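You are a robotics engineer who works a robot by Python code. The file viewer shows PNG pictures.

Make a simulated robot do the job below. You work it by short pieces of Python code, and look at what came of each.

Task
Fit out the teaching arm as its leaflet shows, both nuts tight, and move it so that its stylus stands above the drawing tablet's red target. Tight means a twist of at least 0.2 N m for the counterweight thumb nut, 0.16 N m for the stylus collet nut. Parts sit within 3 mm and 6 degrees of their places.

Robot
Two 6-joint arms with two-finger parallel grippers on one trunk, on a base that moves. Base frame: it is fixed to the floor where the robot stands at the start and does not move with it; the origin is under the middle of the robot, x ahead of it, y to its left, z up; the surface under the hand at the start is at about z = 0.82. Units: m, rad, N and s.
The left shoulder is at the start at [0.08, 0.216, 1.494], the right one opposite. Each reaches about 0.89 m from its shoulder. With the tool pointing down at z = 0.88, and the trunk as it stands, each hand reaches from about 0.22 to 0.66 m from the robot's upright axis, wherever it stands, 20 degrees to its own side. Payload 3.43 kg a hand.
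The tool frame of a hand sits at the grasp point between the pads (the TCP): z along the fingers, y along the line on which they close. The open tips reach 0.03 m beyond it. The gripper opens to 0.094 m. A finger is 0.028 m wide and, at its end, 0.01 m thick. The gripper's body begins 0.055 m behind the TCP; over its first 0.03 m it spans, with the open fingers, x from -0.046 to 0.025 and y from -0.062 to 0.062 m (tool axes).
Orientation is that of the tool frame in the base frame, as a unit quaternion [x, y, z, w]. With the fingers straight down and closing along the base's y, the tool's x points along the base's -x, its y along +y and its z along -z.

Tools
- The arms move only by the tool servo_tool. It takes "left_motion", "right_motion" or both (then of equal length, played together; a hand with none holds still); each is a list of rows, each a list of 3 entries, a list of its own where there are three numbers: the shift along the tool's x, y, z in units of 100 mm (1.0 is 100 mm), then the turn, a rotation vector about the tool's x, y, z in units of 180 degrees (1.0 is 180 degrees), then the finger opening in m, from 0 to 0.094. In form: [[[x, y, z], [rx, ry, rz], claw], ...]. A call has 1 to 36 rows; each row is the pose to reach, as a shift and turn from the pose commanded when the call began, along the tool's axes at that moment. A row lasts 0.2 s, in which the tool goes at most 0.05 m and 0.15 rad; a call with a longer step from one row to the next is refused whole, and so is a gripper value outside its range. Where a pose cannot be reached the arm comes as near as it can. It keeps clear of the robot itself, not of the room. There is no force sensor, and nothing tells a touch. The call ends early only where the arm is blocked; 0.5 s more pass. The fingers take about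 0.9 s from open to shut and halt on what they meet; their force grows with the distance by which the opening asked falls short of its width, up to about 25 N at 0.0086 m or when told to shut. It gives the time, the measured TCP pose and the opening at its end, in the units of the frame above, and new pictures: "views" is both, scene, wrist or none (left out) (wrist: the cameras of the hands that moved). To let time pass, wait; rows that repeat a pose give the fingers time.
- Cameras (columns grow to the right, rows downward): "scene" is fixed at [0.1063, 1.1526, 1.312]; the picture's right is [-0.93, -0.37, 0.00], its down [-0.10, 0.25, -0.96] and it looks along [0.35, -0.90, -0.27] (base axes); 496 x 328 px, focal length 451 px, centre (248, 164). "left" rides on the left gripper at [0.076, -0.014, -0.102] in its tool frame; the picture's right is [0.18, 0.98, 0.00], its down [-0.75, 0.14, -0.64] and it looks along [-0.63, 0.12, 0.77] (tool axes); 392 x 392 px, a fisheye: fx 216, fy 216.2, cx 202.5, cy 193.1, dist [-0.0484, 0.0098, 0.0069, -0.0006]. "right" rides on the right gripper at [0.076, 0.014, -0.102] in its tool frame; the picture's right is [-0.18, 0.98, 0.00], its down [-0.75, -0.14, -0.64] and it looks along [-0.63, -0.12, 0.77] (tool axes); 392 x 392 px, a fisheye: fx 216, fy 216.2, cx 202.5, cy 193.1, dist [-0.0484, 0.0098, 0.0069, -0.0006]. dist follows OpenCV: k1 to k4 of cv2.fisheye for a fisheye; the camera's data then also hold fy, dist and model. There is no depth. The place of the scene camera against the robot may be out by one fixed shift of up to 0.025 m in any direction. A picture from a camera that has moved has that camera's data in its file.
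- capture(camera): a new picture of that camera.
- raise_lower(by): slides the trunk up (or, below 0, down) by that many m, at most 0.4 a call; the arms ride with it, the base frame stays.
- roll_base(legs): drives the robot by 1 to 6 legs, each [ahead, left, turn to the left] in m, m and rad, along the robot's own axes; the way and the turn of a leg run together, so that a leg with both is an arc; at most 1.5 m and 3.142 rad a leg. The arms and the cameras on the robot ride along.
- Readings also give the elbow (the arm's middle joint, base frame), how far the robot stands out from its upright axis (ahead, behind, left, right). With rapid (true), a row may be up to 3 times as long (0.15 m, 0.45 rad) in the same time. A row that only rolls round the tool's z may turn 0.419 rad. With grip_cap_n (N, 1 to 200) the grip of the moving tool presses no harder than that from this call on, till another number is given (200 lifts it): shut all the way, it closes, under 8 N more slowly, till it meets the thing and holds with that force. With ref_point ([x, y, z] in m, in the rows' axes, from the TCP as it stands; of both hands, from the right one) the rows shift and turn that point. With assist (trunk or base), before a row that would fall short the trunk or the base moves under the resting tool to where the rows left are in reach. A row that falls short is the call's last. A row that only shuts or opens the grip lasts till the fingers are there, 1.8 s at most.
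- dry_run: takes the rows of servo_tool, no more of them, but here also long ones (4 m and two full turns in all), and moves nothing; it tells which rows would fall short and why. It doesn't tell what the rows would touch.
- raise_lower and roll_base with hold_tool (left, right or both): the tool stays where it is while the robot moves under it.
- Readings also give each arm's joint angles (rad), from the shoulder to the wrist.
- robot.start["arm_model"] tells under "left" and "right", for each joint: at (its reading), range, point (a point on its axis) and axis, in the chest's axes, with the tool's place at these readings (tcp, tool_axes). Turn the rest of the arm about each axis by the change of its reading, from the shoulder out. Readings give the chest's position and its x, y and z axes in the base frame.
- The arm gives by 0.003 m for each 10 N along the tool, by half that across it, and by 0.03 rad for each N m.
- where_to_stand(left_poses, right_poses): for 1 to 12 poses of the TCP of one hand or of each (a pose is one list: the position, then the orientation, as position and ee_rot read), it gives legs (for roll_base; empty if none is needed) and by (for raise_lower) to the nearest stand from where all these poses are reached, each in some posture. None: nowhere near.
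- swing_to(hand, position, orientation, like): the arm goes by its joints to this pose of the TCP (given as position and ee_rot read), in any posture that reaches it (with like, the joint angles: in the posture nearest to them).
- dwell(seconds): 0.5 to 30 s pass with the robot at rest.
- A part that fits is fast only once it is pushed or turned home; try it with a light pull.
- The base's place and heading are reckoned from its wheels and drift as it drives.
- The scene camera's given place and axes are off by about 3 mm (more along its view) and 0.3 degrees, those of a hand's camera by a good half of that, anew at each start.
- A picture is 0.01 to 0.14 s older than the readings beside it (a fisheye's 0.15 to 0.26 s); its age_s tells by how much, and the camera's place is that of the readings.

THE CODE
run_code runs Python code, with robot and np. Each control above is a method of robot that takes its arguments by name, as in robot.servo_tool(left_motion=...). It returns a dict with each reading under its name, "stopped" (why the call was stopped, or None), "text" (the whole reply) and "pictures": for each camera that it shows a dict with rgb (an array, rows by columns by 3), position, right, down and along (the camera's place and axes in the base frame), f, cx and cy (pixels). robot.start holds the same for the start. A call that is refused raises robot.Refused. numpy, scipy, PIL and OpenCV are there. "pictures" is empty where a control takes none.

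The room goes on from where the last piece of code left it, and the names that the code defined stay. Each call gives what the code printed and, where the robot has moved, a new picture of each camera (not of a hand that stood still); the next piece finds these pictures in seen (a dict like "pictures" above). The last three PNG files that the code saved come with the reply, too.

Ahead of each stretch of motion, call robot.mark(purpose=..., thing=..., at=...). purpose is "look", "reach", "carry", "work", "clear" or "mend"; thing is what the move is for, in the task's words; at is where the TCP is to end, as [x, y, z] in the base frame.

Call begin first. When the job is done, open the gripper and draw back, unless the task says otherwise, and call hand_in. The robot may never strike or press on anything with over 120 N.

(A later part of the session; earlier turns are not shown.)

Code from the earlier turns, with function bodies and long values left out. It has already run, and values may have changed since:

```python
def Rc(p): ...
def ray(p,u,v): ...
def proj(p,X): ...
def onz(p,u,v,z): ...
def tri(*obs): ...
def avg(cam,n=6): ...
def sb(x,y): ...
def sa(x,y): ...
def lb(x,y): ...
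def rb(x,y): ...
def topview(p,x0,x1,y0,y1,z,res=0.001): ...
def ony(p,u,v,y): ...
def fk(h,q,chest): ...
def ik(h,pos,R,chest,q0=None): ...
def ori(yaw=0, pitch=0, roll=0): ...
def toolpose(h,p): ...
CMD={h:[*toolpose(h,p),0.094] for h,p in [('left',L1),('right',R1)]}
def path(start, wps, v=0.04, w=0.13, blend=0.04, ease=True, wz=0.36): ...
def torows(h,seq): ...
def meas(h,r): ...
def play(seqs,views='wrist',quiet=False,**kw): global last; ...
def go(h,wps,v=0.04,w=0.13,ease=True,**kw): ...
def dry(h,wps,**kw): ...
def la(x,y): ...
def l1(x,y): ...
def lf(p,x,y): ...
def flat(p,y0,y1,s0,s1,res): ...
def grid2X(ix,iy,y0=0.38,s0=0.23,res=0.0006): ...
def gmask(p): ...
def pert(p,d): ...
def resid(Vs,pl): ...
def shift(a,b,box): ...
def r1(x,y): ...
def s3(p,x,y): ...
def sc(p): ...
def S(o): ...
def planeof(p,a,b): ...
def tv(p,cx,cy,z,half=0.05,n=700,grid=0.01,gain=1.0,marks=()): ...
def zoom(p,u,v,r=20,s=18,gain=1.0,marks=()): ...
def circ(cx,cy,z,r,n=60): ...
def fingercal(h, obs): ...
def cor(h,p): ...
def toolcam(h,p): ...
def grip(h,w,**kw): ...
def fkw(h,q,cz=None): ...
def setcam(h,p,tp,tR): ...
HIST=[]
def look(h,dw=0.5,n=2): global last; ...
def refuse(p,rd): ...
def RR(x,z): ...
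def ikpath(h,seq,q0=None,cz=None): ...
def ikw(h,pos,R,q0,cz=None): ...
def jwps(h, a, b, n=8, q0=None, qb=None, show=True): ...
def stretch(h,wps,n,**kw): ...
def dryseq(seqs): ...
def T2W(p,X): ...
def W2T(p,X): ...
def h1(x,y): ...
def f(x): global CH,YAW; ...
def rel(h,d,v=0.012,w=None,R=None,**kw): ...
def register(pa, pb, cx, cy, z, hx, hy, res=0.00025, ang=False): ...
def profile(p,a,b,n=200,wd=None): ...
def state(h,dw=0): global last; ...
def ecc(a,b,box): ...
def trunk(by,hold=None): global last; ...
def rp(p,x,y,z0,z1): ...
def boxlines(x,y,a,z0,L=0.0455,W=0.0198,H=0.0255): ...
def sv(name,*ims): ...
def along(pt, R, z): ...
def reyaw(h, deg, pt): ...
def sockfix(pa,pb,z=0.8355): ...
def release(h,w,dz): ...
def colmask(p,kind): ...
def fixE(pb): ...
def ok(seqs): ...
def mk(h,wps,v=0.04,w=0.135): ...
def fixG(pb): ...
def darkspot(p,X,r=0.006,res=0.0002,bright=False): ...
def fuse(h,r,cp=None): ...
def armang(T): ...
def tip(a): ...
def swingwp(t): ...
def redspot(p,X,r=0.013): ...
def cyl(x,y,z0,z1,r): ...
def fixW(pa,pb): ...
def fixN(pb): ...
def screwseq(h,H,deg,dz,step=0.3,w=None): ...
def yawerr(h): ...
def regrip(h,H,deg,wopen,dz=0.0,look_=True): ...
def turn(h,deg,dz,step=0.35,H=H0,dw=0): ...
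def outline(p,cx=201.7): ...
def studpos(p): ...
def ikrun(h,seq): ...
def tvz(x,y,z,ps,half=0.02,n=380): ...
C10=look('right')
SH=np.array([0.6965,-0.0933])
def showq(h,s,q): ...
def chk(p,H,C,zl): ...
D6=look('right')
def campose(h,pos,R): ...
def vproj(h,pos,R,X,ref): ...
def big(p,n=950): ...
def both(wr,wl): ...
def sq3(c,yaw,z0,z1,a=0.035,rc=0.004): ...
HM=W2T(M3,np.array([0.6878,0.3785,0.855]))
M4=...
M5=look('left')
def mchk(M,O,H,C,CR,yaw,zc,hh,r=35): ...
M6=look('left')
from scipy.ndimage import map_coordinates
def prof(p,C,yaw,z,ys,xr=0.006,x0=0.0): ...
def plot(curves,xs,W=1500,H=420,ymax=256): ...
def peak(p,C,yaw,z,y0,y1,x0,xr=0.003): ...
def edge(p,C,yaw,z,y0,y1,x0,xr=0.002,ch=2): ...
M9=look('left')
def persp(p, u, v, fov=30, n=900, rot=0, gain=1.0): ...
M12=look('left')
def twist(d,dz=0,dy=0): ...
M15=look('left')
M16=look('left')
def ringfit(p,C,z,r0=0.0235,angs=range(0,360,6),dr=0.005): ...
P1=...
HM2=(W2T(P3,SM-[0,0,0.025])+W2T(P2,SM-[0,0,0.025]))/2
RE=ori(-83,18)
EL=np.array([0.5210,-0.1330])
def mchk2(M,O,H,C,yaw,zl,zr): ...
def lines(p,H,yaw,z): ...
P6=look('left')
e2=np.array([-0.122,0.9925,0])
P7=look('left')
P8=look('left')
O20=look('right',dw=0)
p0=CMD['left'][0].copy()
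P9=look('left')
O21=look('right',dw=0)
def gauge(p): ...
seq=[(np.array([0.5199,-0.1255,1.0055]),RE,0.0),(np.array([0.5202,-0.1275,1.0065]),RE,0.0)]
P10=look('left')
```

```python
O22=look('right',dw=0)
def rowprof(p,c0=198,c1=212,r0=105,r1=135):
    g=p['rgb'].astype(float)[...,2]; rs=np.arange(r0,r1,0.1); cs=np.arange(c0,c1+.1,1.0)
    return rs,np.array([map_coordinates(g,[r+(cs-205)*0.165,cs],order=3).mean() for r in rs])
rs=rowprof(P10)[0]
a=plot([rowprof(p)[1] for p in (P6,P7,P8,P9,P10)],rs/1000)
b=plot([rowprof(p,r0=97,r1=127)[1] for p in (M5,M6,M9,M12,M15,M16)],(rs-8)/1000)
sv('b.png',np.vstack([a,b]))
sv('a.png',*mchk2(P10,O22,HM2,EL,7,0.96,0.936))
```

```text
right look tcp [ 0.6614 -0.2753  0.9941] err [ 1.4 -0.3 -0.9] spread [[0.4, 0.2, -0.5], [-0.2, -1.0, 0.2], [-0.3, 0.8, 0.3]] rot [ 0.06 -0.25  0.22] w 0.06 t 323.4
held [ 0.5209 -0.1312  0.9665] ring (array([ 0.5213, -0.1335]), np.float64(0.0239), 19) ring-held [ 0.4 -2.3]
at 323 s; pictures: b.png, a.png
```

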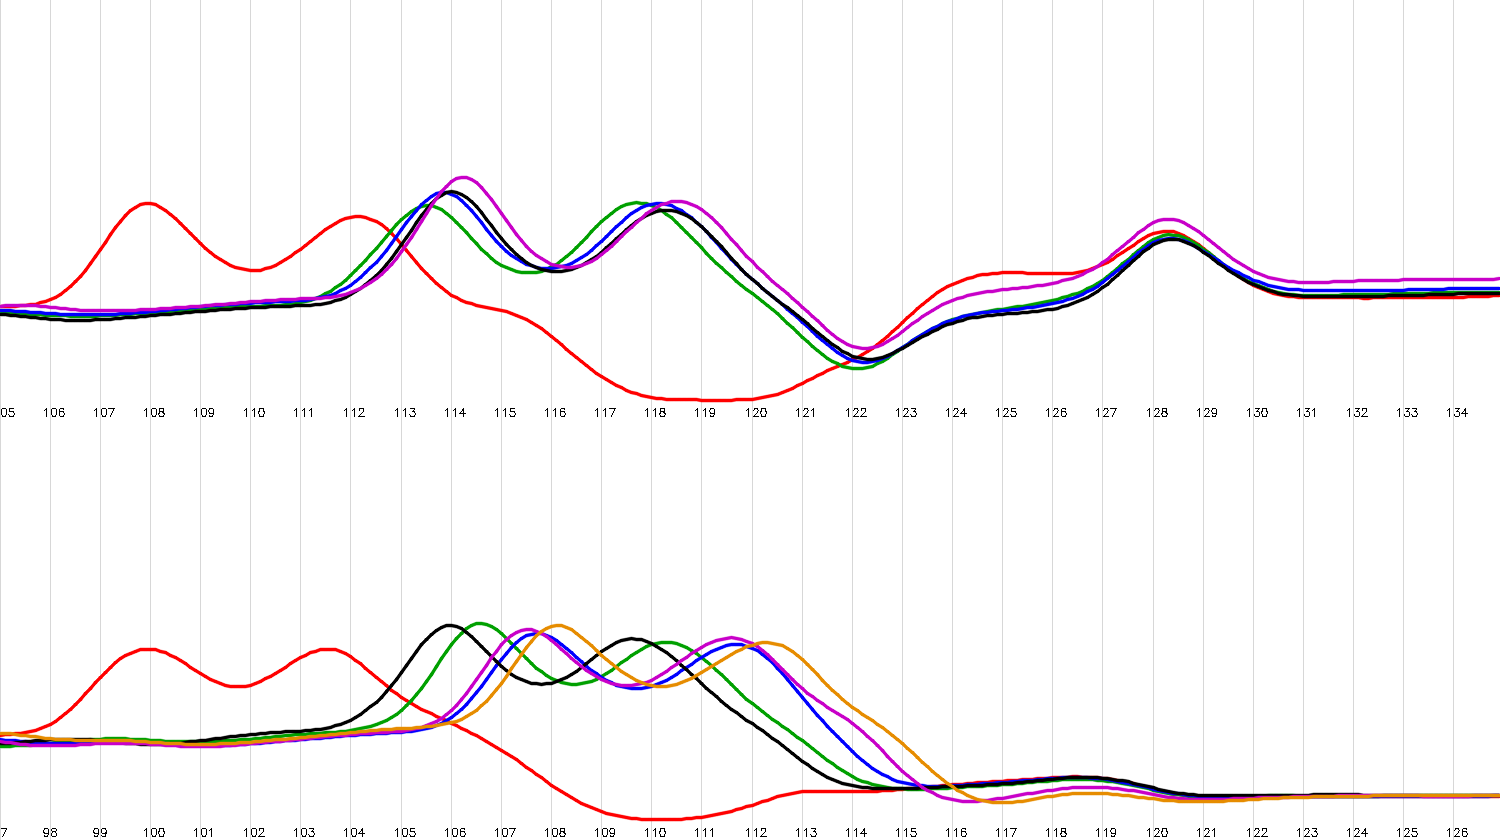

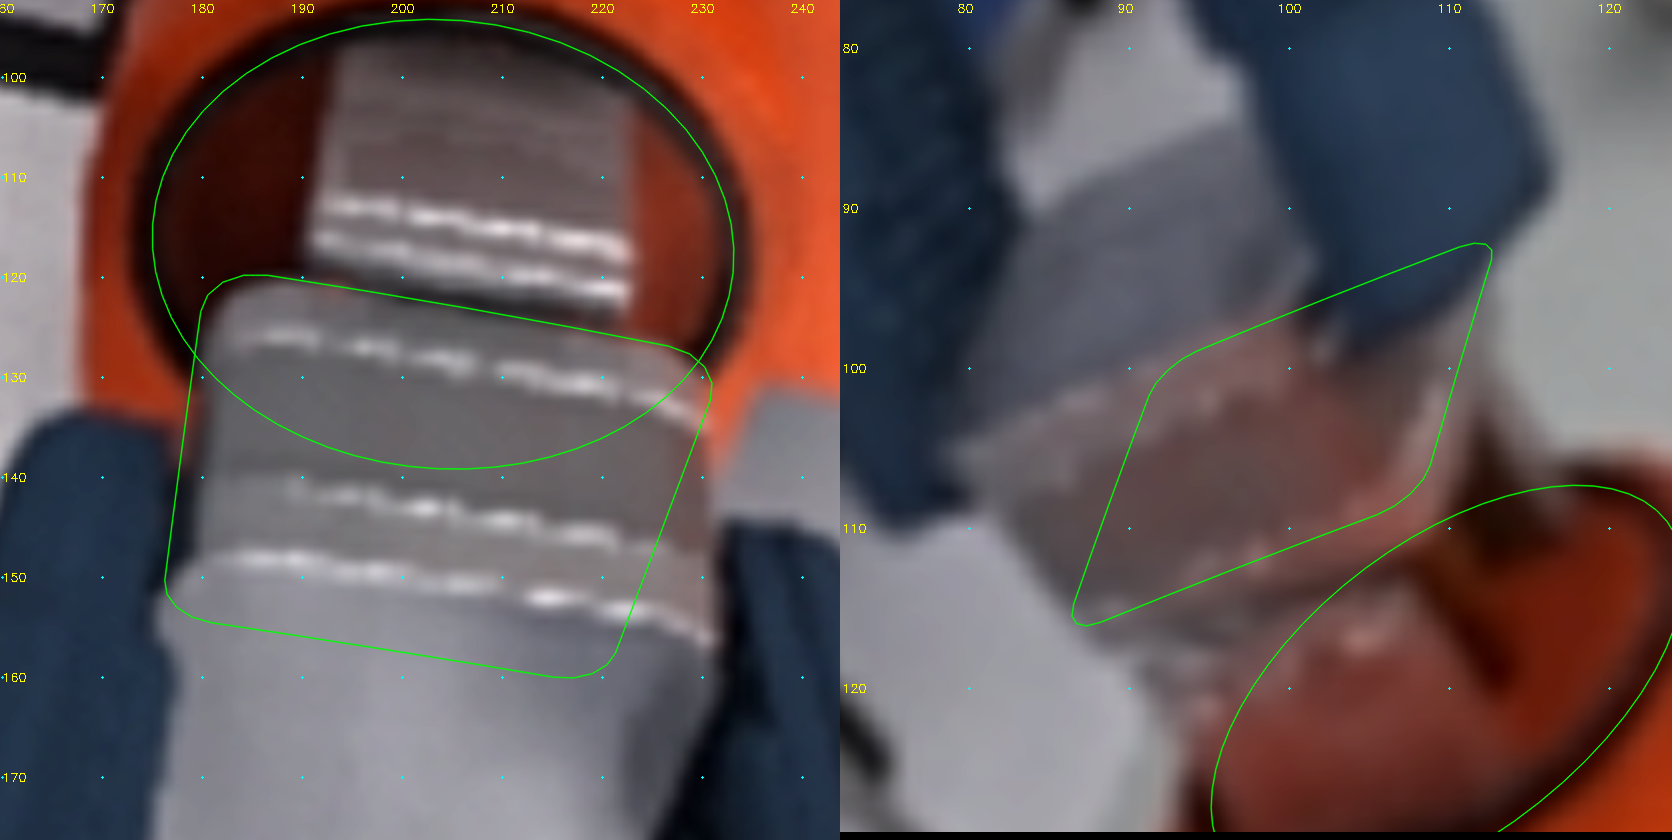

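```python
def l2(p):
    rs,c=rowprof(p,r0=108,r1=122); from scipy.signal import find_peaks
    i=find_peaks(c,prominence=8)[0]; z=T2W(p,HM2)[2]
    return np.round(rs[i],1), 'height',round((z-0.9662)*1e3,1), 'at lip level',np.round(rs[i[-1]]+0.95*(z-0.9662)*1e3,1)
seq=[(np.array([0.5203,-0.1282,1.0080]),RE,0.0),(np.array([0.5203,-0.1288,1.0080]),RE,0.0)]
play({'left':seq},views=None)
P11=look('left'); print(l2(P10),l2(P11),ringfit(P11,EL,0.936))
```

```text
left t 323.8 cmd [ 0.5203 -0.1288  1.008 ] err cam mm [ 0.8  0.9 -1.1] err read [ 0.8  0.9 -1.1] rot deg [-0.18  0.01 -0.11] w 0.0346 q [-0.607, -0.127, 0.0, 2.077, 0.234, -1.731, -0.773] chest z 1.4834
left look tcp [ 0.5213 -0.1277  1.0073] err [ 1.   1.1 -0.7] spread [[-0.2, -0.2, -0.2], [-0.3, -0.7, -0.3], [0.5, 1.0, 0.6]] rot [-0.04 -0.01  0.01] w 0.0346 t 324.3
(array([114.2, 118.5]), 'height', np.float64(0.3), 'at lip level', np.float64(118.8)) (array([110. , 114.3]), 'height', np.float64(2.6), 'at lip level', np.float64(116.7)) (array([ 0.5215, -0.1338]), np.float64(0.0241), 20)
at 324 s; pictures: scene
```

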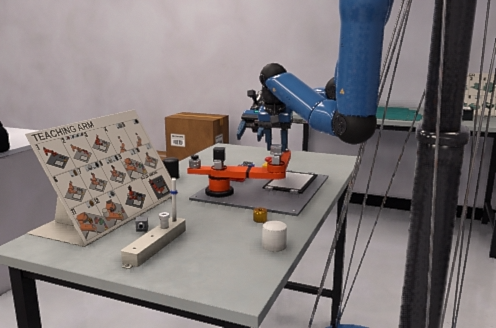

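```python
rel('left',[0,0,-0.0055],v=0.002)
P12=look('left'); print(l2(P12),T2W(P12,HM2))
```

```text
left look tcp [ 0.521  -0.1267  1.005 ] err [0.7 2.1 2.5] spread [[-0.7, 0.8, 0.5], [0.3, -1.1, -1.3], [0.4, 0.3, 0.8]] rot [-0.55 -0.19  0.02] w 0.0346 t 326.0
(array([112.7, 116.7]), 'height', np.float64(0.3), 'at lip level', np.float64(116.9)) [ 0.52109809 -0.13262124  0.96645751]
at 326 s; pictures: scene
```

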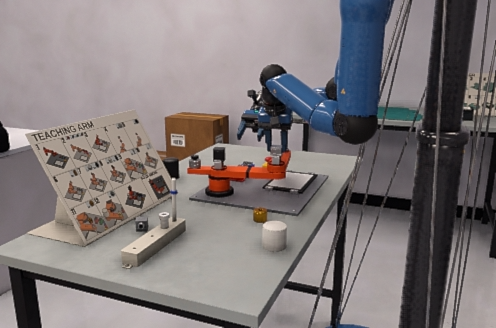

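```python
def linefit(p,C,yaw,z,y0,y1,xs,xr=0.0015):
    Y=[]
    for x in xs:
        ys=np.arange(y0,y1,0.0001); c=prof(p,C,yaw,z,ys,xr=xr,x0=x)[:,2]; w=np.clip(c-(c.max()*0.6+c.min()*0.4),0,None); Y.append((w*ys).sum()/w.sum())
    k=np.polyfit(xs,Y,1); return round(np.degrees(k[0])+yaw,2),round(k[1]*1e3,2)
xs=np.arange(-0.008,0.0081,0.002)
for nm,p in (('P7',P7),('P9',P9),('P10',P10),('P12',P12)):
    X_=T2W(p,HM2); l=lines(p,HM2,7,X_[2])/1e3
    print(nm,'lip',linefit(p,X_[:2],7,X_[2],l[0]-0.0016,l[0]+0.0016,xs),linefit(p,X_[:2],7,X_[2],l[1]-0.0016,l[1]+0.0016,xs),'motor',linefit(p,X_[:2],7,X_[2],0.0115,0.0145,xs*1.2),linefit(p,X_[:2],7,X_[2]+0.025,0.015,0.0195,xs*1.2))
for nm,p in (('M12',M12),('M15',M15),('M16',M16)):
    X_=T2W(p,HM); l=lines(p,HM,13,X_[2])/1e3 if nm=='M12' else np.array([0.020,0.0232])
    print(nm,'lip',linefit(p,X_[:2],13,X_[2],l[0]-0.0016,l[0]+0.0016,xs),linefit(p,X_[:2],13,X_[2],l[1]-0.0016,l[1]+0.0016,xs))
# forearm axis from tip ring
sv('a.png',tv(P12,0.53,-0.21,0.943,half=0.11,n=900,grid=0.01),tv(P12,EL[0],EL[1],0.9665,half=0.03,n=900,grid=0.005))
```

```text
P7 lip (np.float64(7.73), np.float64(21.89)) (np.float64(8.43), np.float64(25.33)) motor (np.float64(7.54), np.float64(12.7)) (np.float64(9.08), np.float64(17.14))
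P9 lip (np.float64(7.64), np.float64(21.62)) (np.float64(8.48), np.float64(25.14)) motor (np.float64(7.33), np.float64(12.79)) (np.float64(8.77), np.float64(17.7))
P10 lip (np.float64(7.55), np.float64(21.16)) (np.float64(8.31), np.float64(24.61)) motor (np.float64(7.37), np.float64(12.67)) (np.float64(9.57), np.float64(16.9))
P12 lip (np.float64(7.83), np.float64(22.7)) (np.float64(8.91), np.float64(26.12)) motor (np.float64(7.71), np.float64(12.73)) (np.float64(9.1), np.float64(17.38))
M12 lip (np.float64(12.91), np.float64(21.8)) (np.float64(13.6), np.float64(24.87))
M15 lip (np.float64(12.43), np.float64(20.11)) (np.float64(12.82), np.float64(23.42))
M16 lip (np.float64(12.38), np.float64(19.83)) (np.float64(13.17), np.float64(23.23))
at 326 s; pictures: a.png
```

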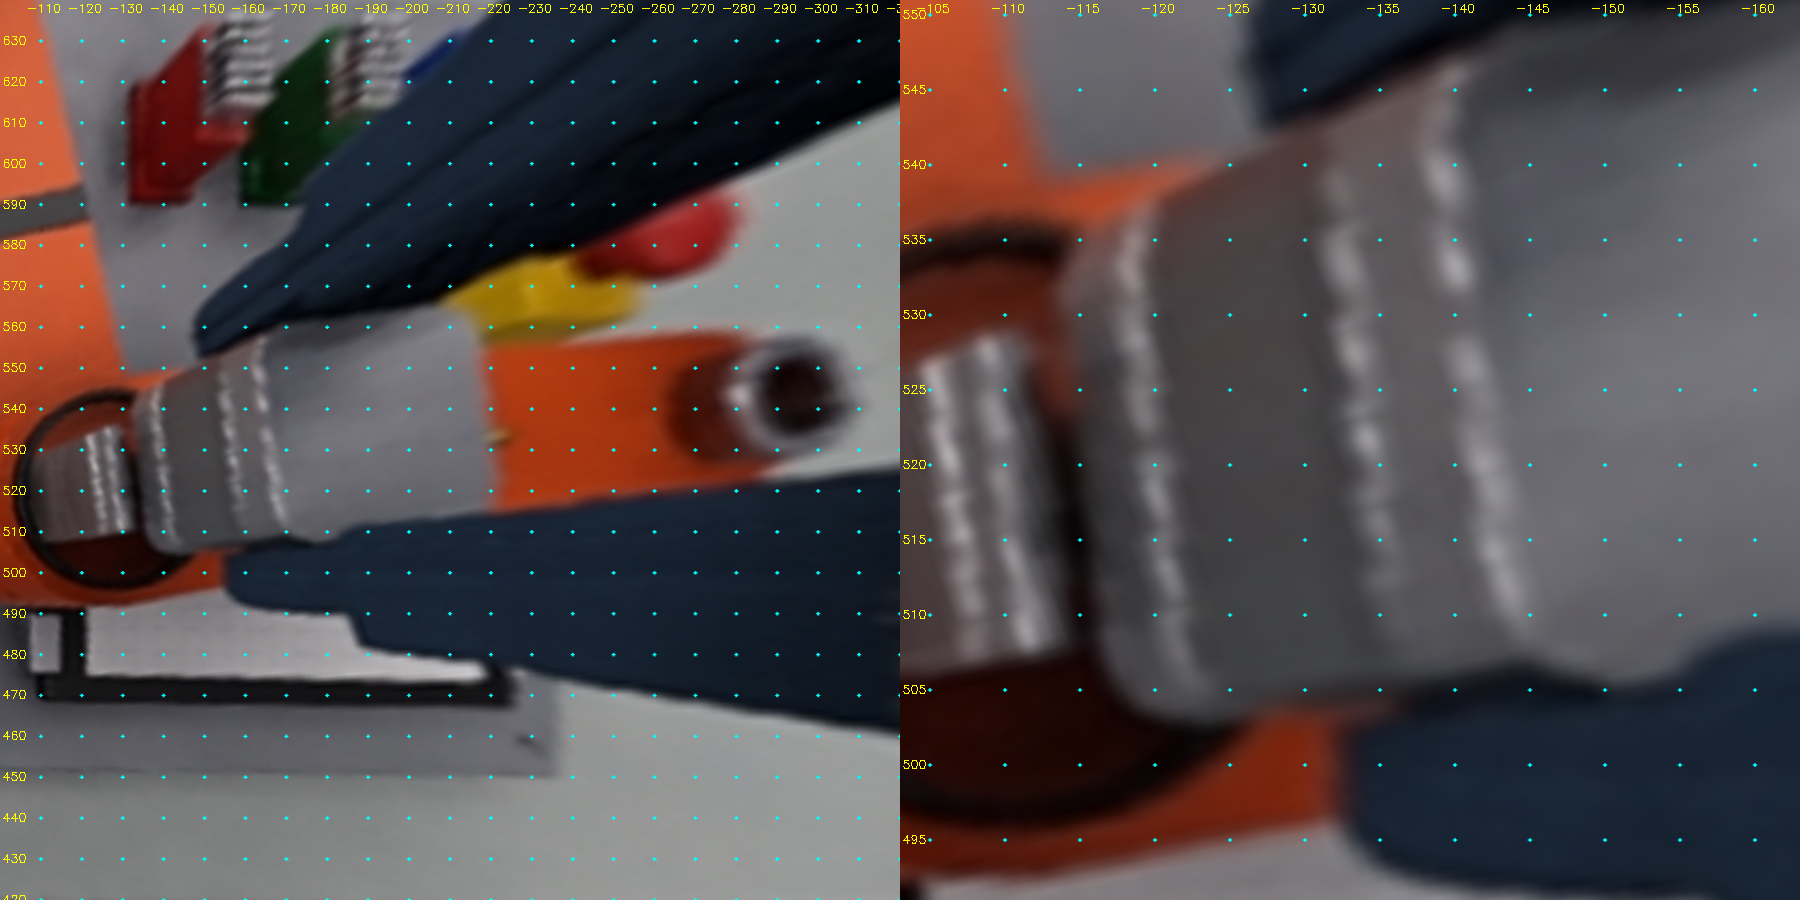

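```python
pc=CMD['left'][0].copy(); ax=pc+RE@HM2
def tw(d,dz=0,dy=0,dx=0):
    R=ori(-83+d,18); return (ax+[dx,0,dz]+e2*dy-R@HM2,R,0.0)
play({'left':[tw(0.6,dz=-0.001),tw(1.2,dz=-0.001),tw(2.0,dz=-0.001),tw(2.8,dz=-0.001)]},views=None)
P13=look('left'); print(l2(P13),T2W(P13,HM2))
def colprof(p,r0,r1,c0=165,c1=245,ch=0):
    g=p['rgb'].astype(float)[...,ch]; cs=np.arange(c0,c1,0.1)
    return cs,np.array([map_coordinates(g,[np.arange(r0,r1+.1,0.5)+(c-205)*0.165,np.full(len(np.arange(r0,r1+.1,0.5)),c)],order=3).mean() for c in cs])
cs=colprof(P12,113,117)[0]
sv('b.png',np.vstack([plot([colprof(p,114,118)[1] for p in (P12,P13)],cs/1000,W=1900),plot([colprof(p,102,108,ch=2)[1] for p in (P12,P13)],cs/1000,W=1900)]))
```

```text
left t 327.0 cmd [ 0.52   -0.1288  1.0015] err cam mm [-0.5  0.9  2.6] err read [-0.5  0.9  2.6] rot deg [-0.44 -0.18 -0.33] w 0.0346 q [-0.611, -0.14, 0.0, 2.079, 0.227, -1.702, -0.735] chest z 1.4829
left look tcp [ 0.5201 -0.1272  1.0043] err [0.1 1.6 2.8] spread [[-0.6, -0.8, -0.2], [0.4, -0.5, -0.7], [0.2, 1.3, 0.9]] rot [-0.42 -0.25 -0.25] w 0.0346 t 327.5
(array([112.6, 116.6]), 'height', np.float64(-0.5), 'at lip level', np.float64(116.2)) [ 0.52047801 -0.13302055  0.96574112]
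at 328 s; pictures: scene, b.png
```

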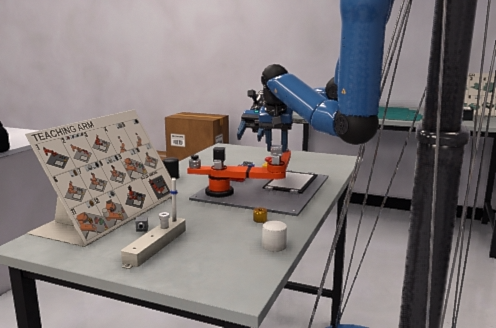

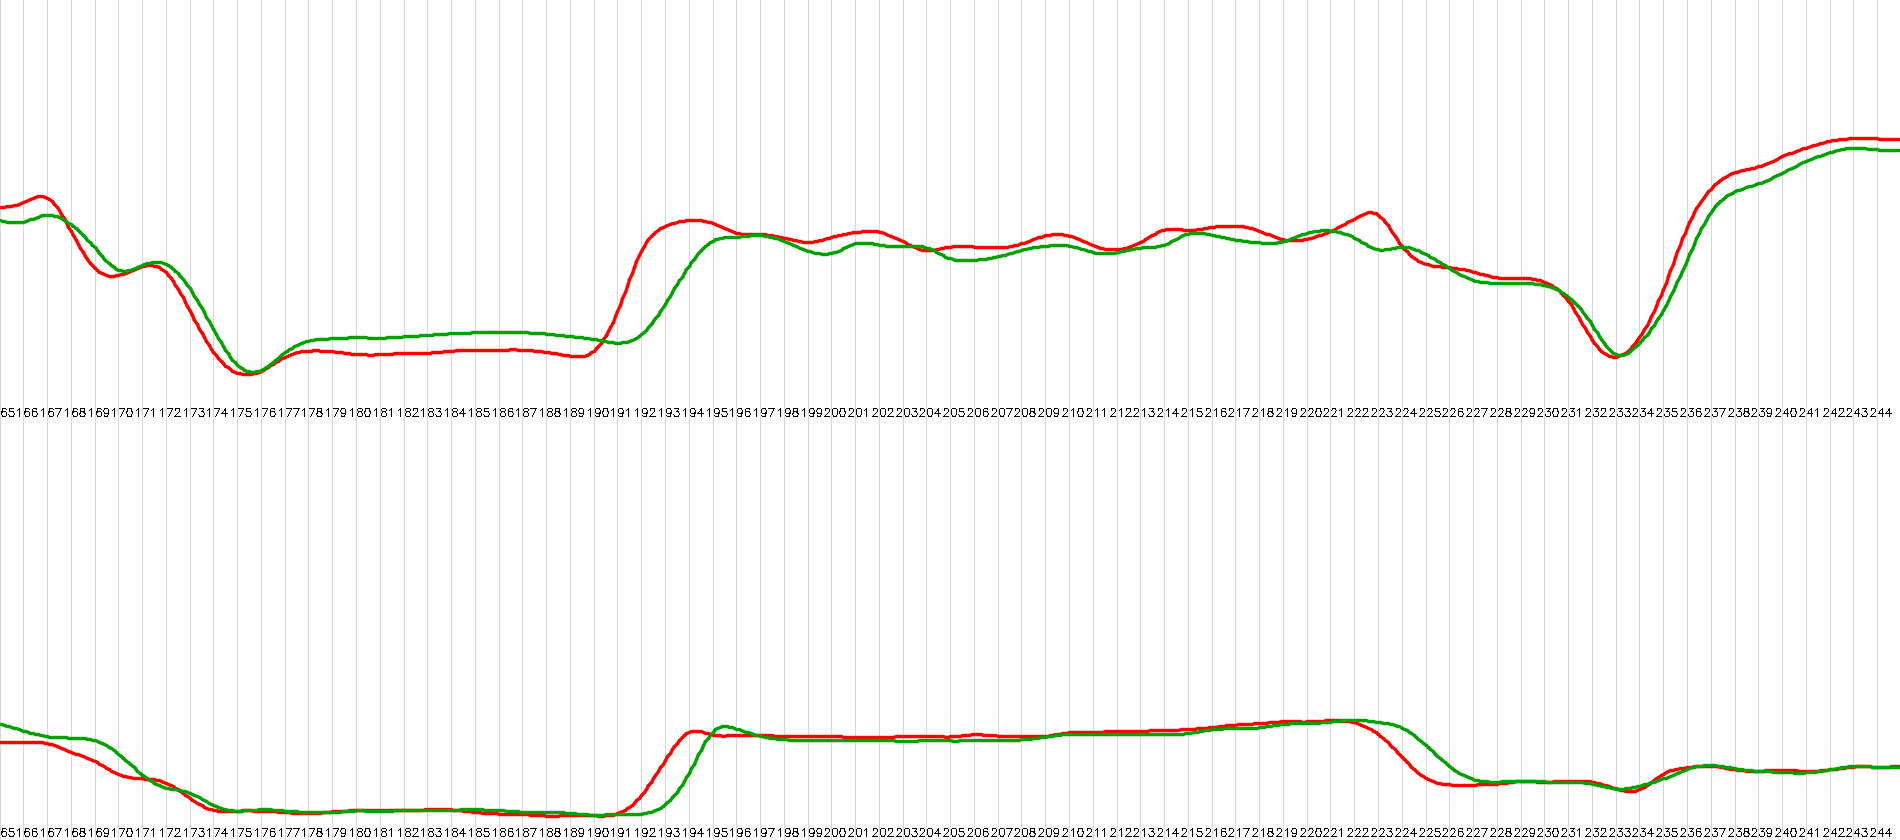

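```python
play({'left':[tw(1.6,dz=0.003,dx=0.0003),tw(0.9,dz=0.005,dy=0.0008,dx=0.0005),tw(0.9,dz=0.005,dy=0.0014,dx=0.0005)]},views=None)
P14=look('left'); print(l2(P14),T2W(P14,HM2),ringfit(P14,EL,0.936))
```

```text
left t 328.4 cmd [ 0.5205 -0.1274  1.0075] err cam mm [ 1.2  1.1 -0.7] err read [ 1.2  1.1 -0.7] rot deg [ 0.06 -0.16  0.42] w 0.0346 q [-0.609, -0.133, 0.0, 2.082, 0.227, -1.724, -0.754] chest z 1.4832
left look tcp [ 0.5211 -0.1259  1.007 ] err [ 0.6  1.5 -0.5] spread [[0.8, -0.3, -0.3], [-0.3, -1.1, -0.5], [-0.5, 1.4, 0.7]] rot [ 0.08 -0.14  0.37] w 0.0346 t 328.9
(array([111.9, 115.9]), 'height', np.float64(2.2), 'at lip level', np.float64(118.0)) [ 0.52129524 -0.13136502  0.96838072] (array([ 0.5218, -0.1334]), np.float64(0.0239), 21)
at 329 s; pictures: scene
```

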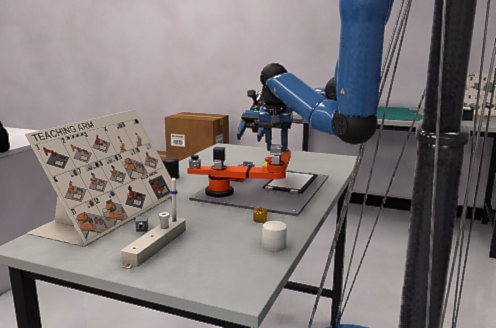

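```python
play({'left':[tw(0.55,dz=0.003,dy=0.0011,dx=0.0005),tw(0.55,dz=0.001,dy=0.001,dx=0.0005),tw(0.55,dz=-0.0005,dy=0.0009,dx=0.0005)]},views=None)
P15=look('left'); print(l2(P15),T2W(P15,HM2),ringfit(P15,EL,0.936))
```

```text
left t 329.7 cmd [ 0.5206 -0.1279  1.002 ] err cam mm [1.6 0.7 2.2] err read [1.6 0.7 2.2] rot deg [-0.17 -0.18  0.19] w 0.0346 q [-0.609, -0.131, 0.0, 2.07, 0.23, -1.714, -0.764] chest z 1.4842
left look tcp [ 0.5219 -0.1272  1.0048] err [1.3 0.7 2.8] spread [[0.4, -0.0, -0.6], [0.5, -1.4, 0.0], [-0.9, 1.4, 0.6]] rot [-0.27 -0.32  0.26] w 0.0346 t 330.2
(array([112.8, 116.8]), 'height', np.float64(0.0), 'at lip level', np.float64(116.8)) [ 0.52219035 -0.13290022  0.9662403 ] (array([ 0.5221, -0.1339]), np.float64(0.0239), 15)
at 330 s; pictures: scene
```

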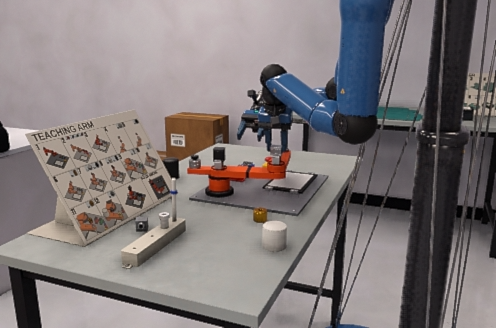

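```python
play({'left':[tw(0.55,dz=0.0012,dy=0.0014,dx=0.0002),tw(1.1,dz=0.0012,dy=0.002,dx=0.0002),tw(0.3,dz=0.0012,dy=0.0025,dx=0.0002),tw(1.1,dz=0.001,dy=0.003,dx=0.0002),tw(0.7,dz=0.0005,dy=0.0035,dx=0.0002)]},views=None)
P16=look('left'); print(l2(P16),T2W(P16,HM2),ringfit(P16,EL,0.936))
```

```text
left t 331.6 cmd [ 0.52   -0.1253  1.003 ] err cam mm [-0.   0.2  1.2] err read [-0.   0.2  1.2] rot deg [-0.02 -0.01  0.02] w 0.0346 q [-0.604, -0.138, 0.0, 2.073, 0.23, -1.714, -0.768] chest z 1.4836
left look tcp [ 0.5202 -0.1249  1.0034] err [0.2 0.4 0.4] spread [[-0.2, -0.1, 0.8], [0.2, -0.4, -0.9], [0.0, 0.5, 0.1]] rot [ 0.08 -0.05  0.07] w 0.0346 t 332.1
(array([116.5, 121.1]), 'height', np.float64(-1.4), 'at lip level', np.float64(119.8)) [ 0.52028481 -0.13043941  0.9648032 ] (array([ 0.5211, -0.1331]), np.float64(0.0237), 18)
at 332 s; pictures: scene
```

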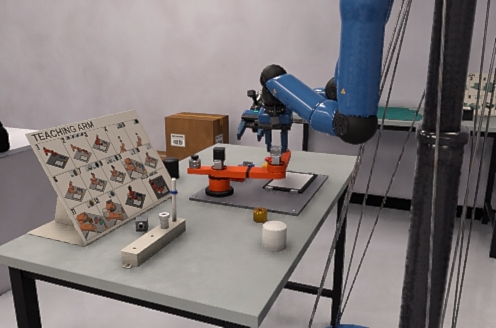

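```python
rel('left',[0,0,-0.0105],v=0.003)
P17=look('left'); O23=look('right',dw=0); print(T2W(P17,HM2))
sv('a.png',*mchk2(P17,O23,HM2,EL,7.8,0.96,0.936))
```

```text
left look tcp [ 0.5209 -0.1247  0.9995] err [0.8 0.6 7. ] spread [[-0.2, 0.0, 0.5], [0.8, -0.8, -1.0], [-0.6, 0.8, 0.5]] rot [-0.15 -0.33  0.14] w 0.0346 t 333.7
right look tcp [ 0.6612 -0.2756  0.9943] err [ 1.2 -0.6 -0.7] spread [[0.3, -0.2, -1.0], [0.1, -0.6, -0.6], [-0.4, 0.9, 1.6]] rot [ 0.13 -0.27  0.22] w 0.06 t 333.7
[ 0.5211147  -0.1303631   0.96093892]
held [ 0.5211 -0.1304  0.9609] ring (array([ 0.5219, -0.1334]), np.float64(0.0239), 22) ring-held [ 0.8 -3. ]
at 334 s; pictures: scene, left, a.png
```

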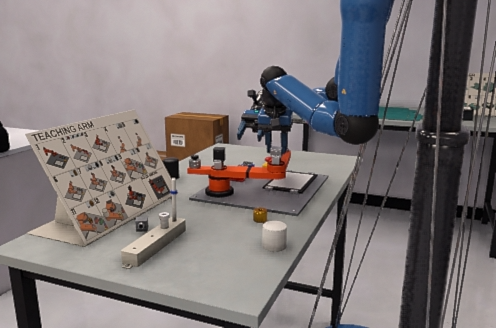

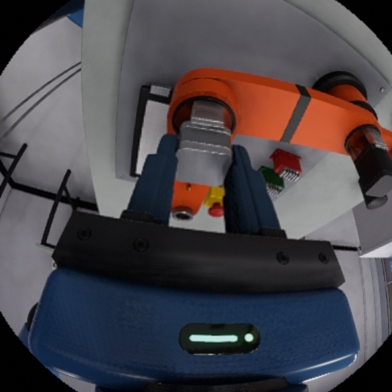

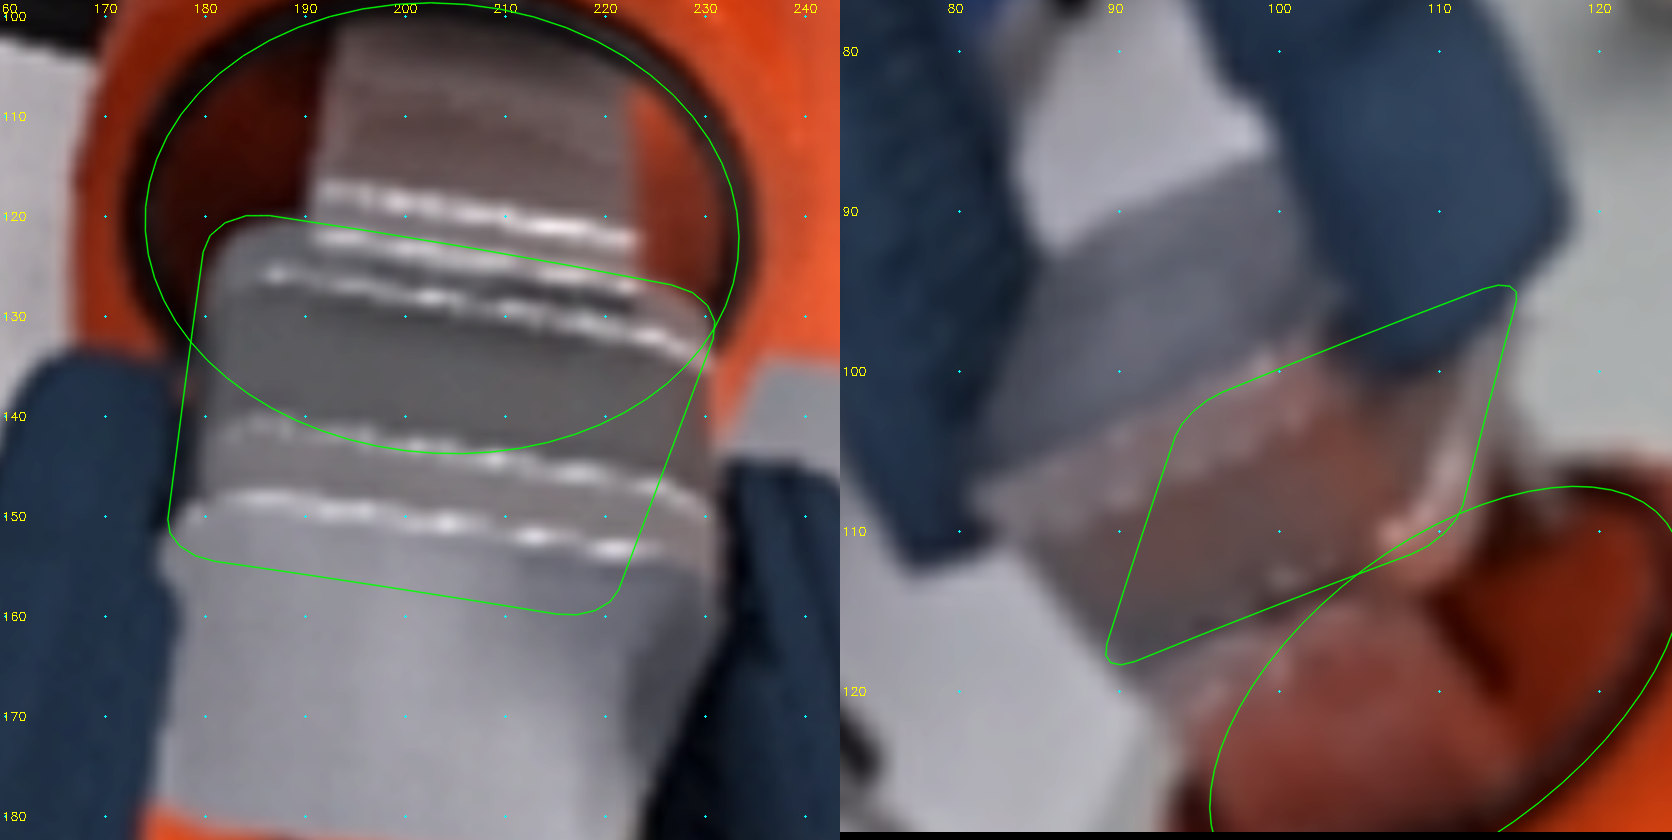

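```python
def mountlines(C,yaw,zl):
    t=np.radians(yaw); e1=np.array([np.cos(t),np.sin(t),0]); e2_=np.array([-np.sin(t),np.cos(t),0]); c=np.r_[C,zl]
    out=[]
    for s in (1,-1):
        pr=[(0.013,-0.0245),(0.013,0),(0.018,0),(0.018,0.005),(0.0203,0.005),(0.0203,-0.0245)]
        out.append(np.array([c-e1*0.0107+s*e2_*y+[0,0,z] for y,z in pr]))
    return out
Ls=[look('left',dw=0) for i in range(4)]
Pm=dict(P17); Pm['rgb']=np.mean([p['rgb'] for p in Ls],0).astype(np.uint8)
u,v=proj(Pm,np.r_[SH,0.945])
mk_=sq3(SH,13,0.938,0.977)+mountlines(SH,13,0.938)+[circ(*SH,0.9145,0.024)]
sv('a.png',zoom(Pm,u,v,r=32,s=14,gain=1.9),zoom(Pm,u,v,r=32,s=14,gain=1.9,marks=mk_))
u,v=proj(O23,np.r_[SH,0.945])
sv('b.png',zoom(O23,u,v,r=32,s=14,gain=1.9),zoom(O23,u,v,r=32,s=14,gain=1.9,marks=mk_))
```

```text
left look tcp [ 0.5209 -0.1247  0.9995] err [0.8 0.6 7. ] spread [[-0.2, 0.0, 0.5], [0.8, -0.8, -1.0], [-0.6, 0.8, 0.5]] rot [-0.15 -0.33  0.14] w 0.0346 t 333.7
left look tcp [ 0.5209 -0.1247  0.9995] err [0.8 0.6 7. ] spread [[-0.2, 0.0, 0.5], [0.8, -0.8, -1.0], [-0.6, 0.8, 0.5]] rot [-0.15 -0.33  0.14] w 0.0346 t 333.7
left look tcp [ 0.5209 -0.1247  0.9995] err [0.8 0.6 7. ] spread [[-0.2, 0.0, 0.5], [0.8, -0.8, -1.0], [-0.6, 0.8, 0.5]] rot [-0.15 -0.33  0.14] w 0.0346 t 333.7
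left look tcp [ 0.5209 -0.1247  0.9995] err [0.8 0.6 7. ] spread [[-0.2, 0.0, 0.5], [0.8, -0.8, -1.0], [-0.6, 0.8, 0.5]] rot [-0.15 -0.33  0.14] w 0.0346 t 333.7
at 334 s; pictures: a.png, b.png
```

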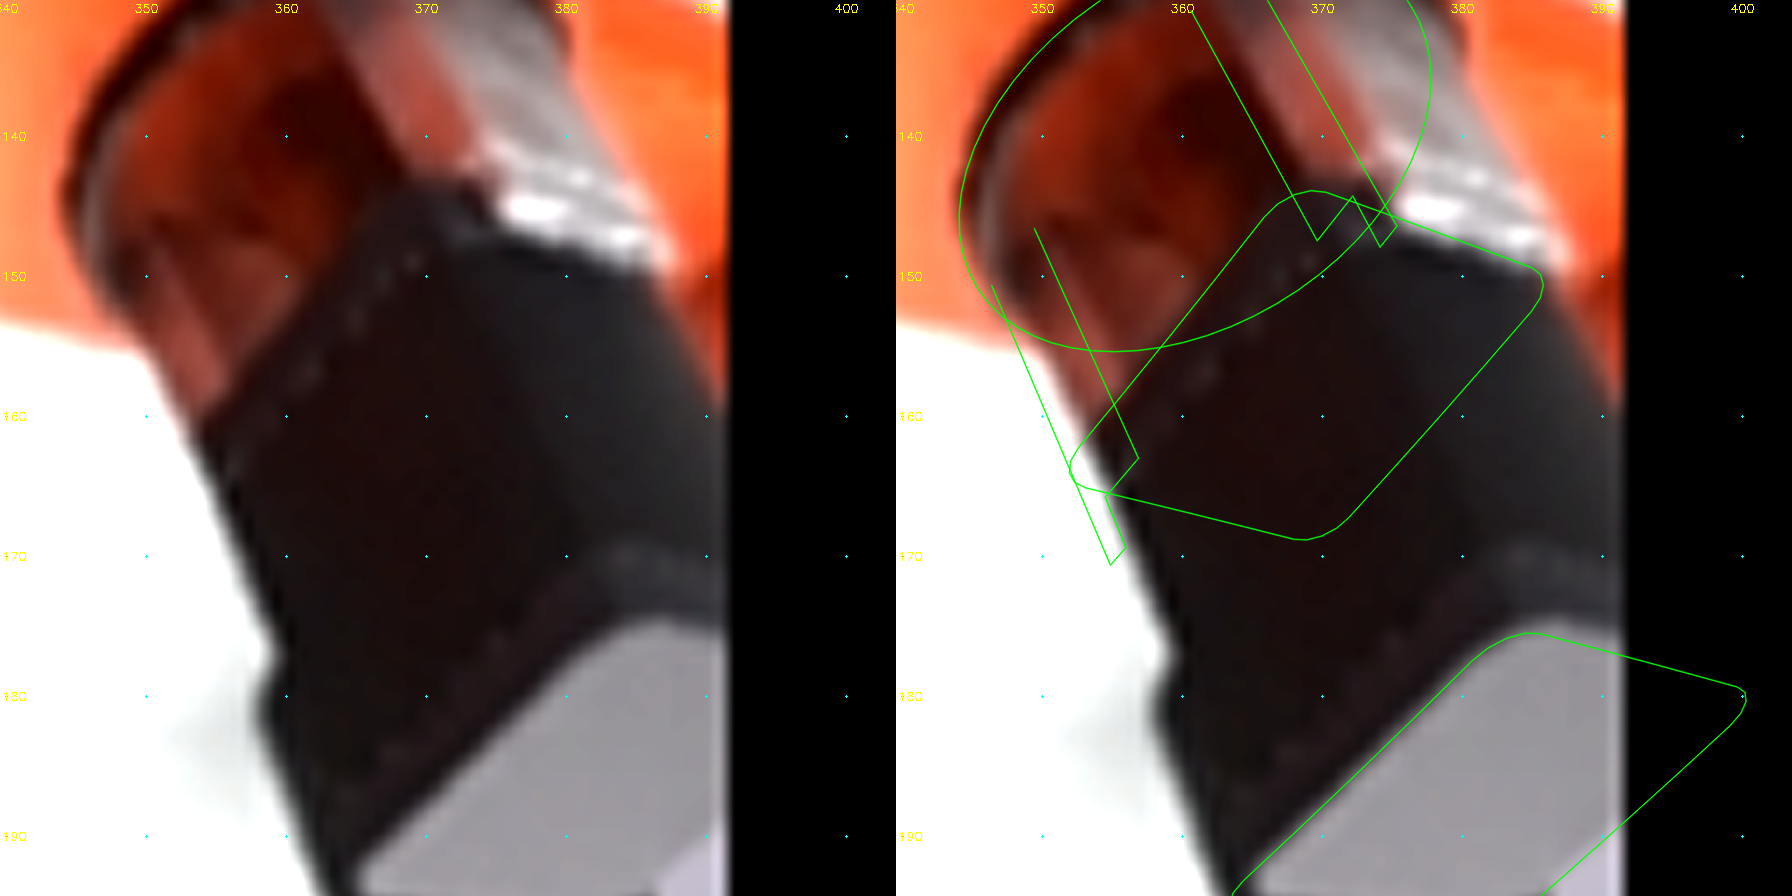

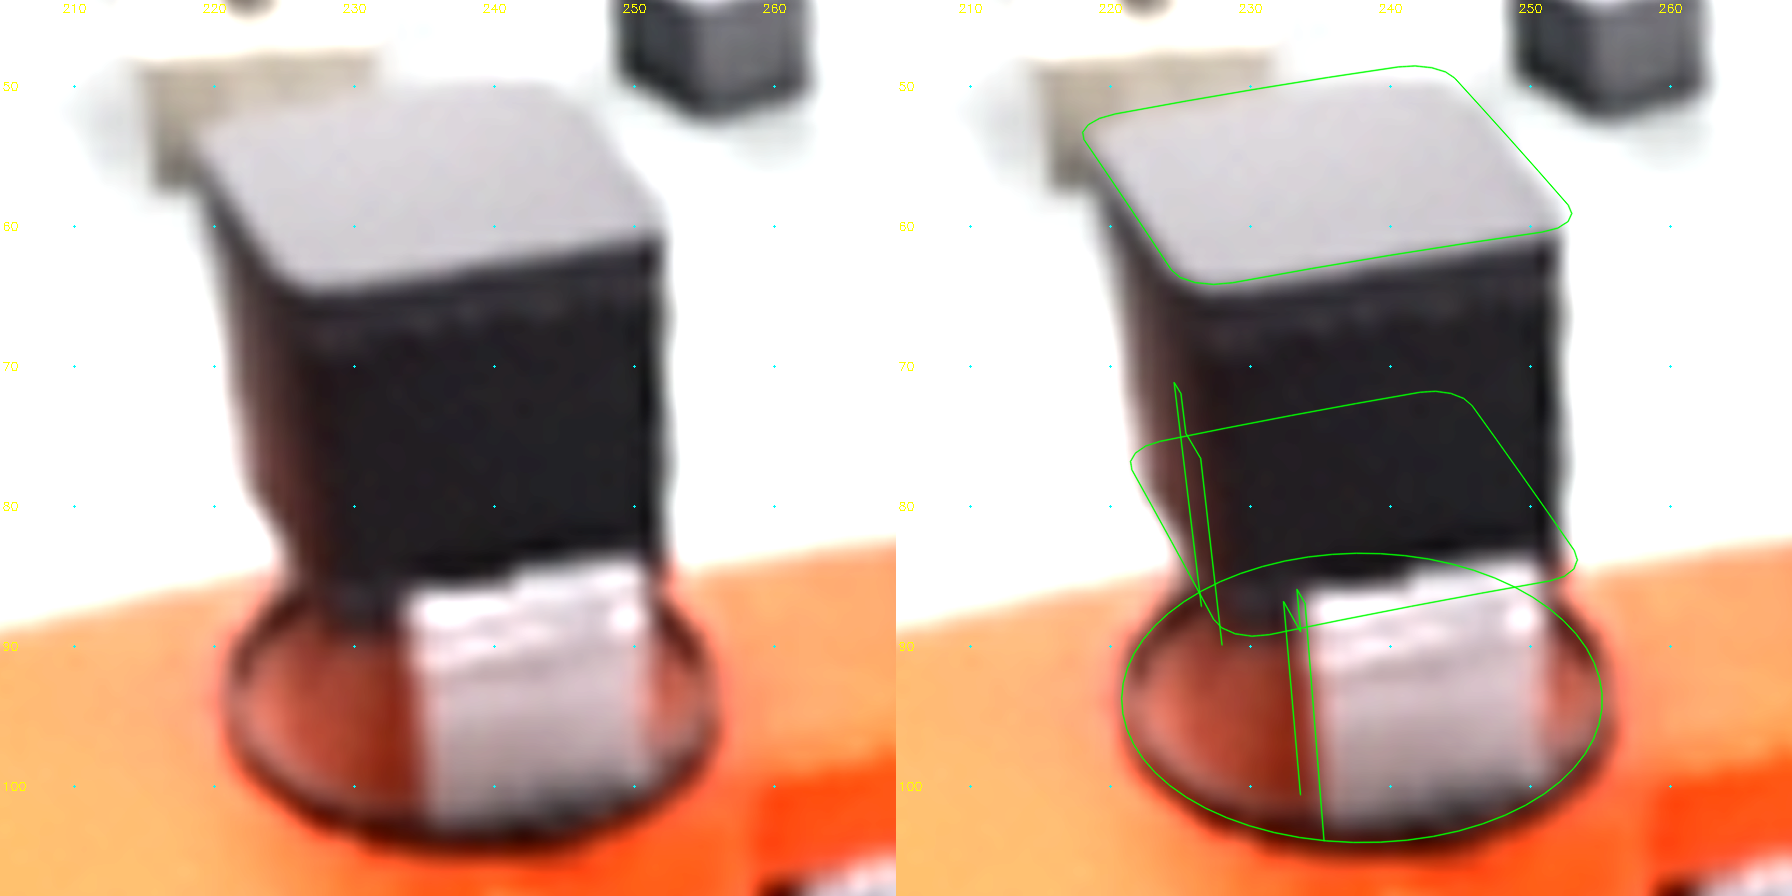

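```python
WC=np.array([0.417,0.195]); BC=np.array([0.936,-0.198])
def cylz(p,c,z0,z1,r,rad=26,s=12,gain=1.2):
    u,v=proj(p,np.r_[c,(z0+z1)/2]); return zoom(p,u,v,r=rad,s=s,gain=gain,marks=[circ(*c,z0,r),circ(*c,z1,r)])
sv('a.png',cylz(D6,WC,0.821,0.88,0.029),cylz(P1,WC,0.821,0.88,0.029),cylz(HIST[10],WC,0.821,0.88,0.029,rad=50,s=6))
sv('b.png',cylz(C10,BC,0.821,0.8875,0.029,rad=32,s=10,gain=2),cylz(M4,BC,0.821,0.8875,0.029,rad=32,s=10,gain=2),cylz(O23,BC,0.821,0.8875,0.029,rad=32,s=10,gain=2))
ql=np.array([-0.604,-0.138,0,2.073,0.23,-1.714,-0.768])
for pit in (18,25):
  for nm,pos,yaw in (('pick',[0.417,0.20,0.885],-83),('pick',[0.417,0.20,0.885],-40),('pick',[0.417,0.20,0.885],0),('pre',[0.417,0.20,0.95],-83),('pre',[0.417,0.20,0.95],-40),('pre',[0.417,0.20,0.95],0),('pre',[0.417,0.20,0.95],30),('mid',[0.48,0.03,1.04],0),('hov',[0.517,-0.135,1.055],30),('hov',[0.517,-0.135,1.055],0),('hov',[0.52,-0.128,1.055],-83)):
    r=ikw('left',np.array(pos),ori(yaw,pit),ql); print(pit,nm,yaw,np.round(r[0],2),round(r[1],3),np.round(r[2],2))
```

```text
18 pick -83 [ 0.84 -0.4   0.    1.91  0.24 -1.72 -2.28] 0.0 [ 0.01  0.14 -0.35]
18 pick -40 [ 0.94 -0.51  0.    1.98  0.31 -1.49 -1.66] 0.0 [-0.01  0.1  -0.33]
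18 pick 0 [ 0.84 -0.62  0.    2.03  0.25 -1.2  -0.9 ] 0.0 [-0.04  0.08 -0.32]
18 pre -83 [ 0.84 -0.41  0.    2.12  0.25 -1.91 -2.23] 0.0 [ 0.01  0.13 -0.35]
18 pre -40 [ 0.94 -0.54  0.    2.2   0.32 -1.68 -1.6 ] 0.0 [-0.01  0.09 -0.33]
18 pre 0 [ 0.84 -0.66  0.    2.25  0.24 -1.38 -0.85] 0.0 [-0.05  0.07 -0.31]
18 pre 30 [ 0.59 -0.7   0.    2.27  0.02 -1.25 -0.06] 0.0 [-0.09  0.1  -0.3 ]
18 mid 0 [-0.48 -0.5   0.    2.46 -0.14 -1.68  0.44] 0.0 [-0.05  0.28 -0.34]
18 hov 30 [-0.95 -0.    0.    2.09 -0.35 -2.01  1.31] 0.006 [ 0.1   0.19 -0.36]
18 hov 0 [-0.92 -0.07  0.    2.17 -0.26 -1.9   0.81] 0.0 [ 0.09  0.21 -0.36]
18 hov -83 [-0.61 -0.09  0.    2.19  0.24 -1.88 -0.73] 0.0 [ 0.08  0.21 -0.36]
25 pick -83 [ 0.92 -0.35  0.    1.85  0.31 -1.81 -2.34] 0.0 [ 0.03  0.14 -0.35]
25 pick -40 [ 1.08 -0.5   0.    1.94  0.43 -1.54 -1.8 ] 0.0 [ 0.01  0.09 -0.34]
25 pick 0 [ 1.   -0.66  0.    2.01  0.4  -1.14 -1.12] 0.0 [-0.02  0.06 -0.31]
25 pre -83 [ 0.92 -0.36  0.    2.06  0.33 -2.   -2.27] 0.0 [ 0.02  0.14 -0.35]
25 pre -40 [ 1.08 -0.52  0.    2.16  0.43 -1.72 -1.72] 0.0 [ 0.01  0.08 -0.33]
25 pre 0 [ 1.   -0.7   0.    2.24  0.38 -1.31 -1.05] 0.0 [-0.03  0.04 -0.3 ]
25 pre 30 [ 0.6  -0.77  0.    2.26  0.04 -1.06 -0.09] 0.0 [-0.11  0.09 -0.29]
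25 mid 0 [-0.55 -0.58  0.    2.47 -0.22 -1.52  0.52] 0.0 [-0.06  0.3  -0.32]
25 hov 30 [-1.02 -0.    0.    2.07 -0.48 -2.01  1.33] 0.001 [ 0.1   0.18 -0.36]
25 hov 0 [-0.98 -0.12  0.    2.19 -0.37 -1.81  0.85] 0.0 [ 0.08  0.22 -0.36]
25 hov -83 [-0.55 -0.14  0.    2.21  0.34 -1.78 -0.77] 0.0 [ 0.07  0.22 -0.36]
at 334 s; pictures: a.png, b.png
```

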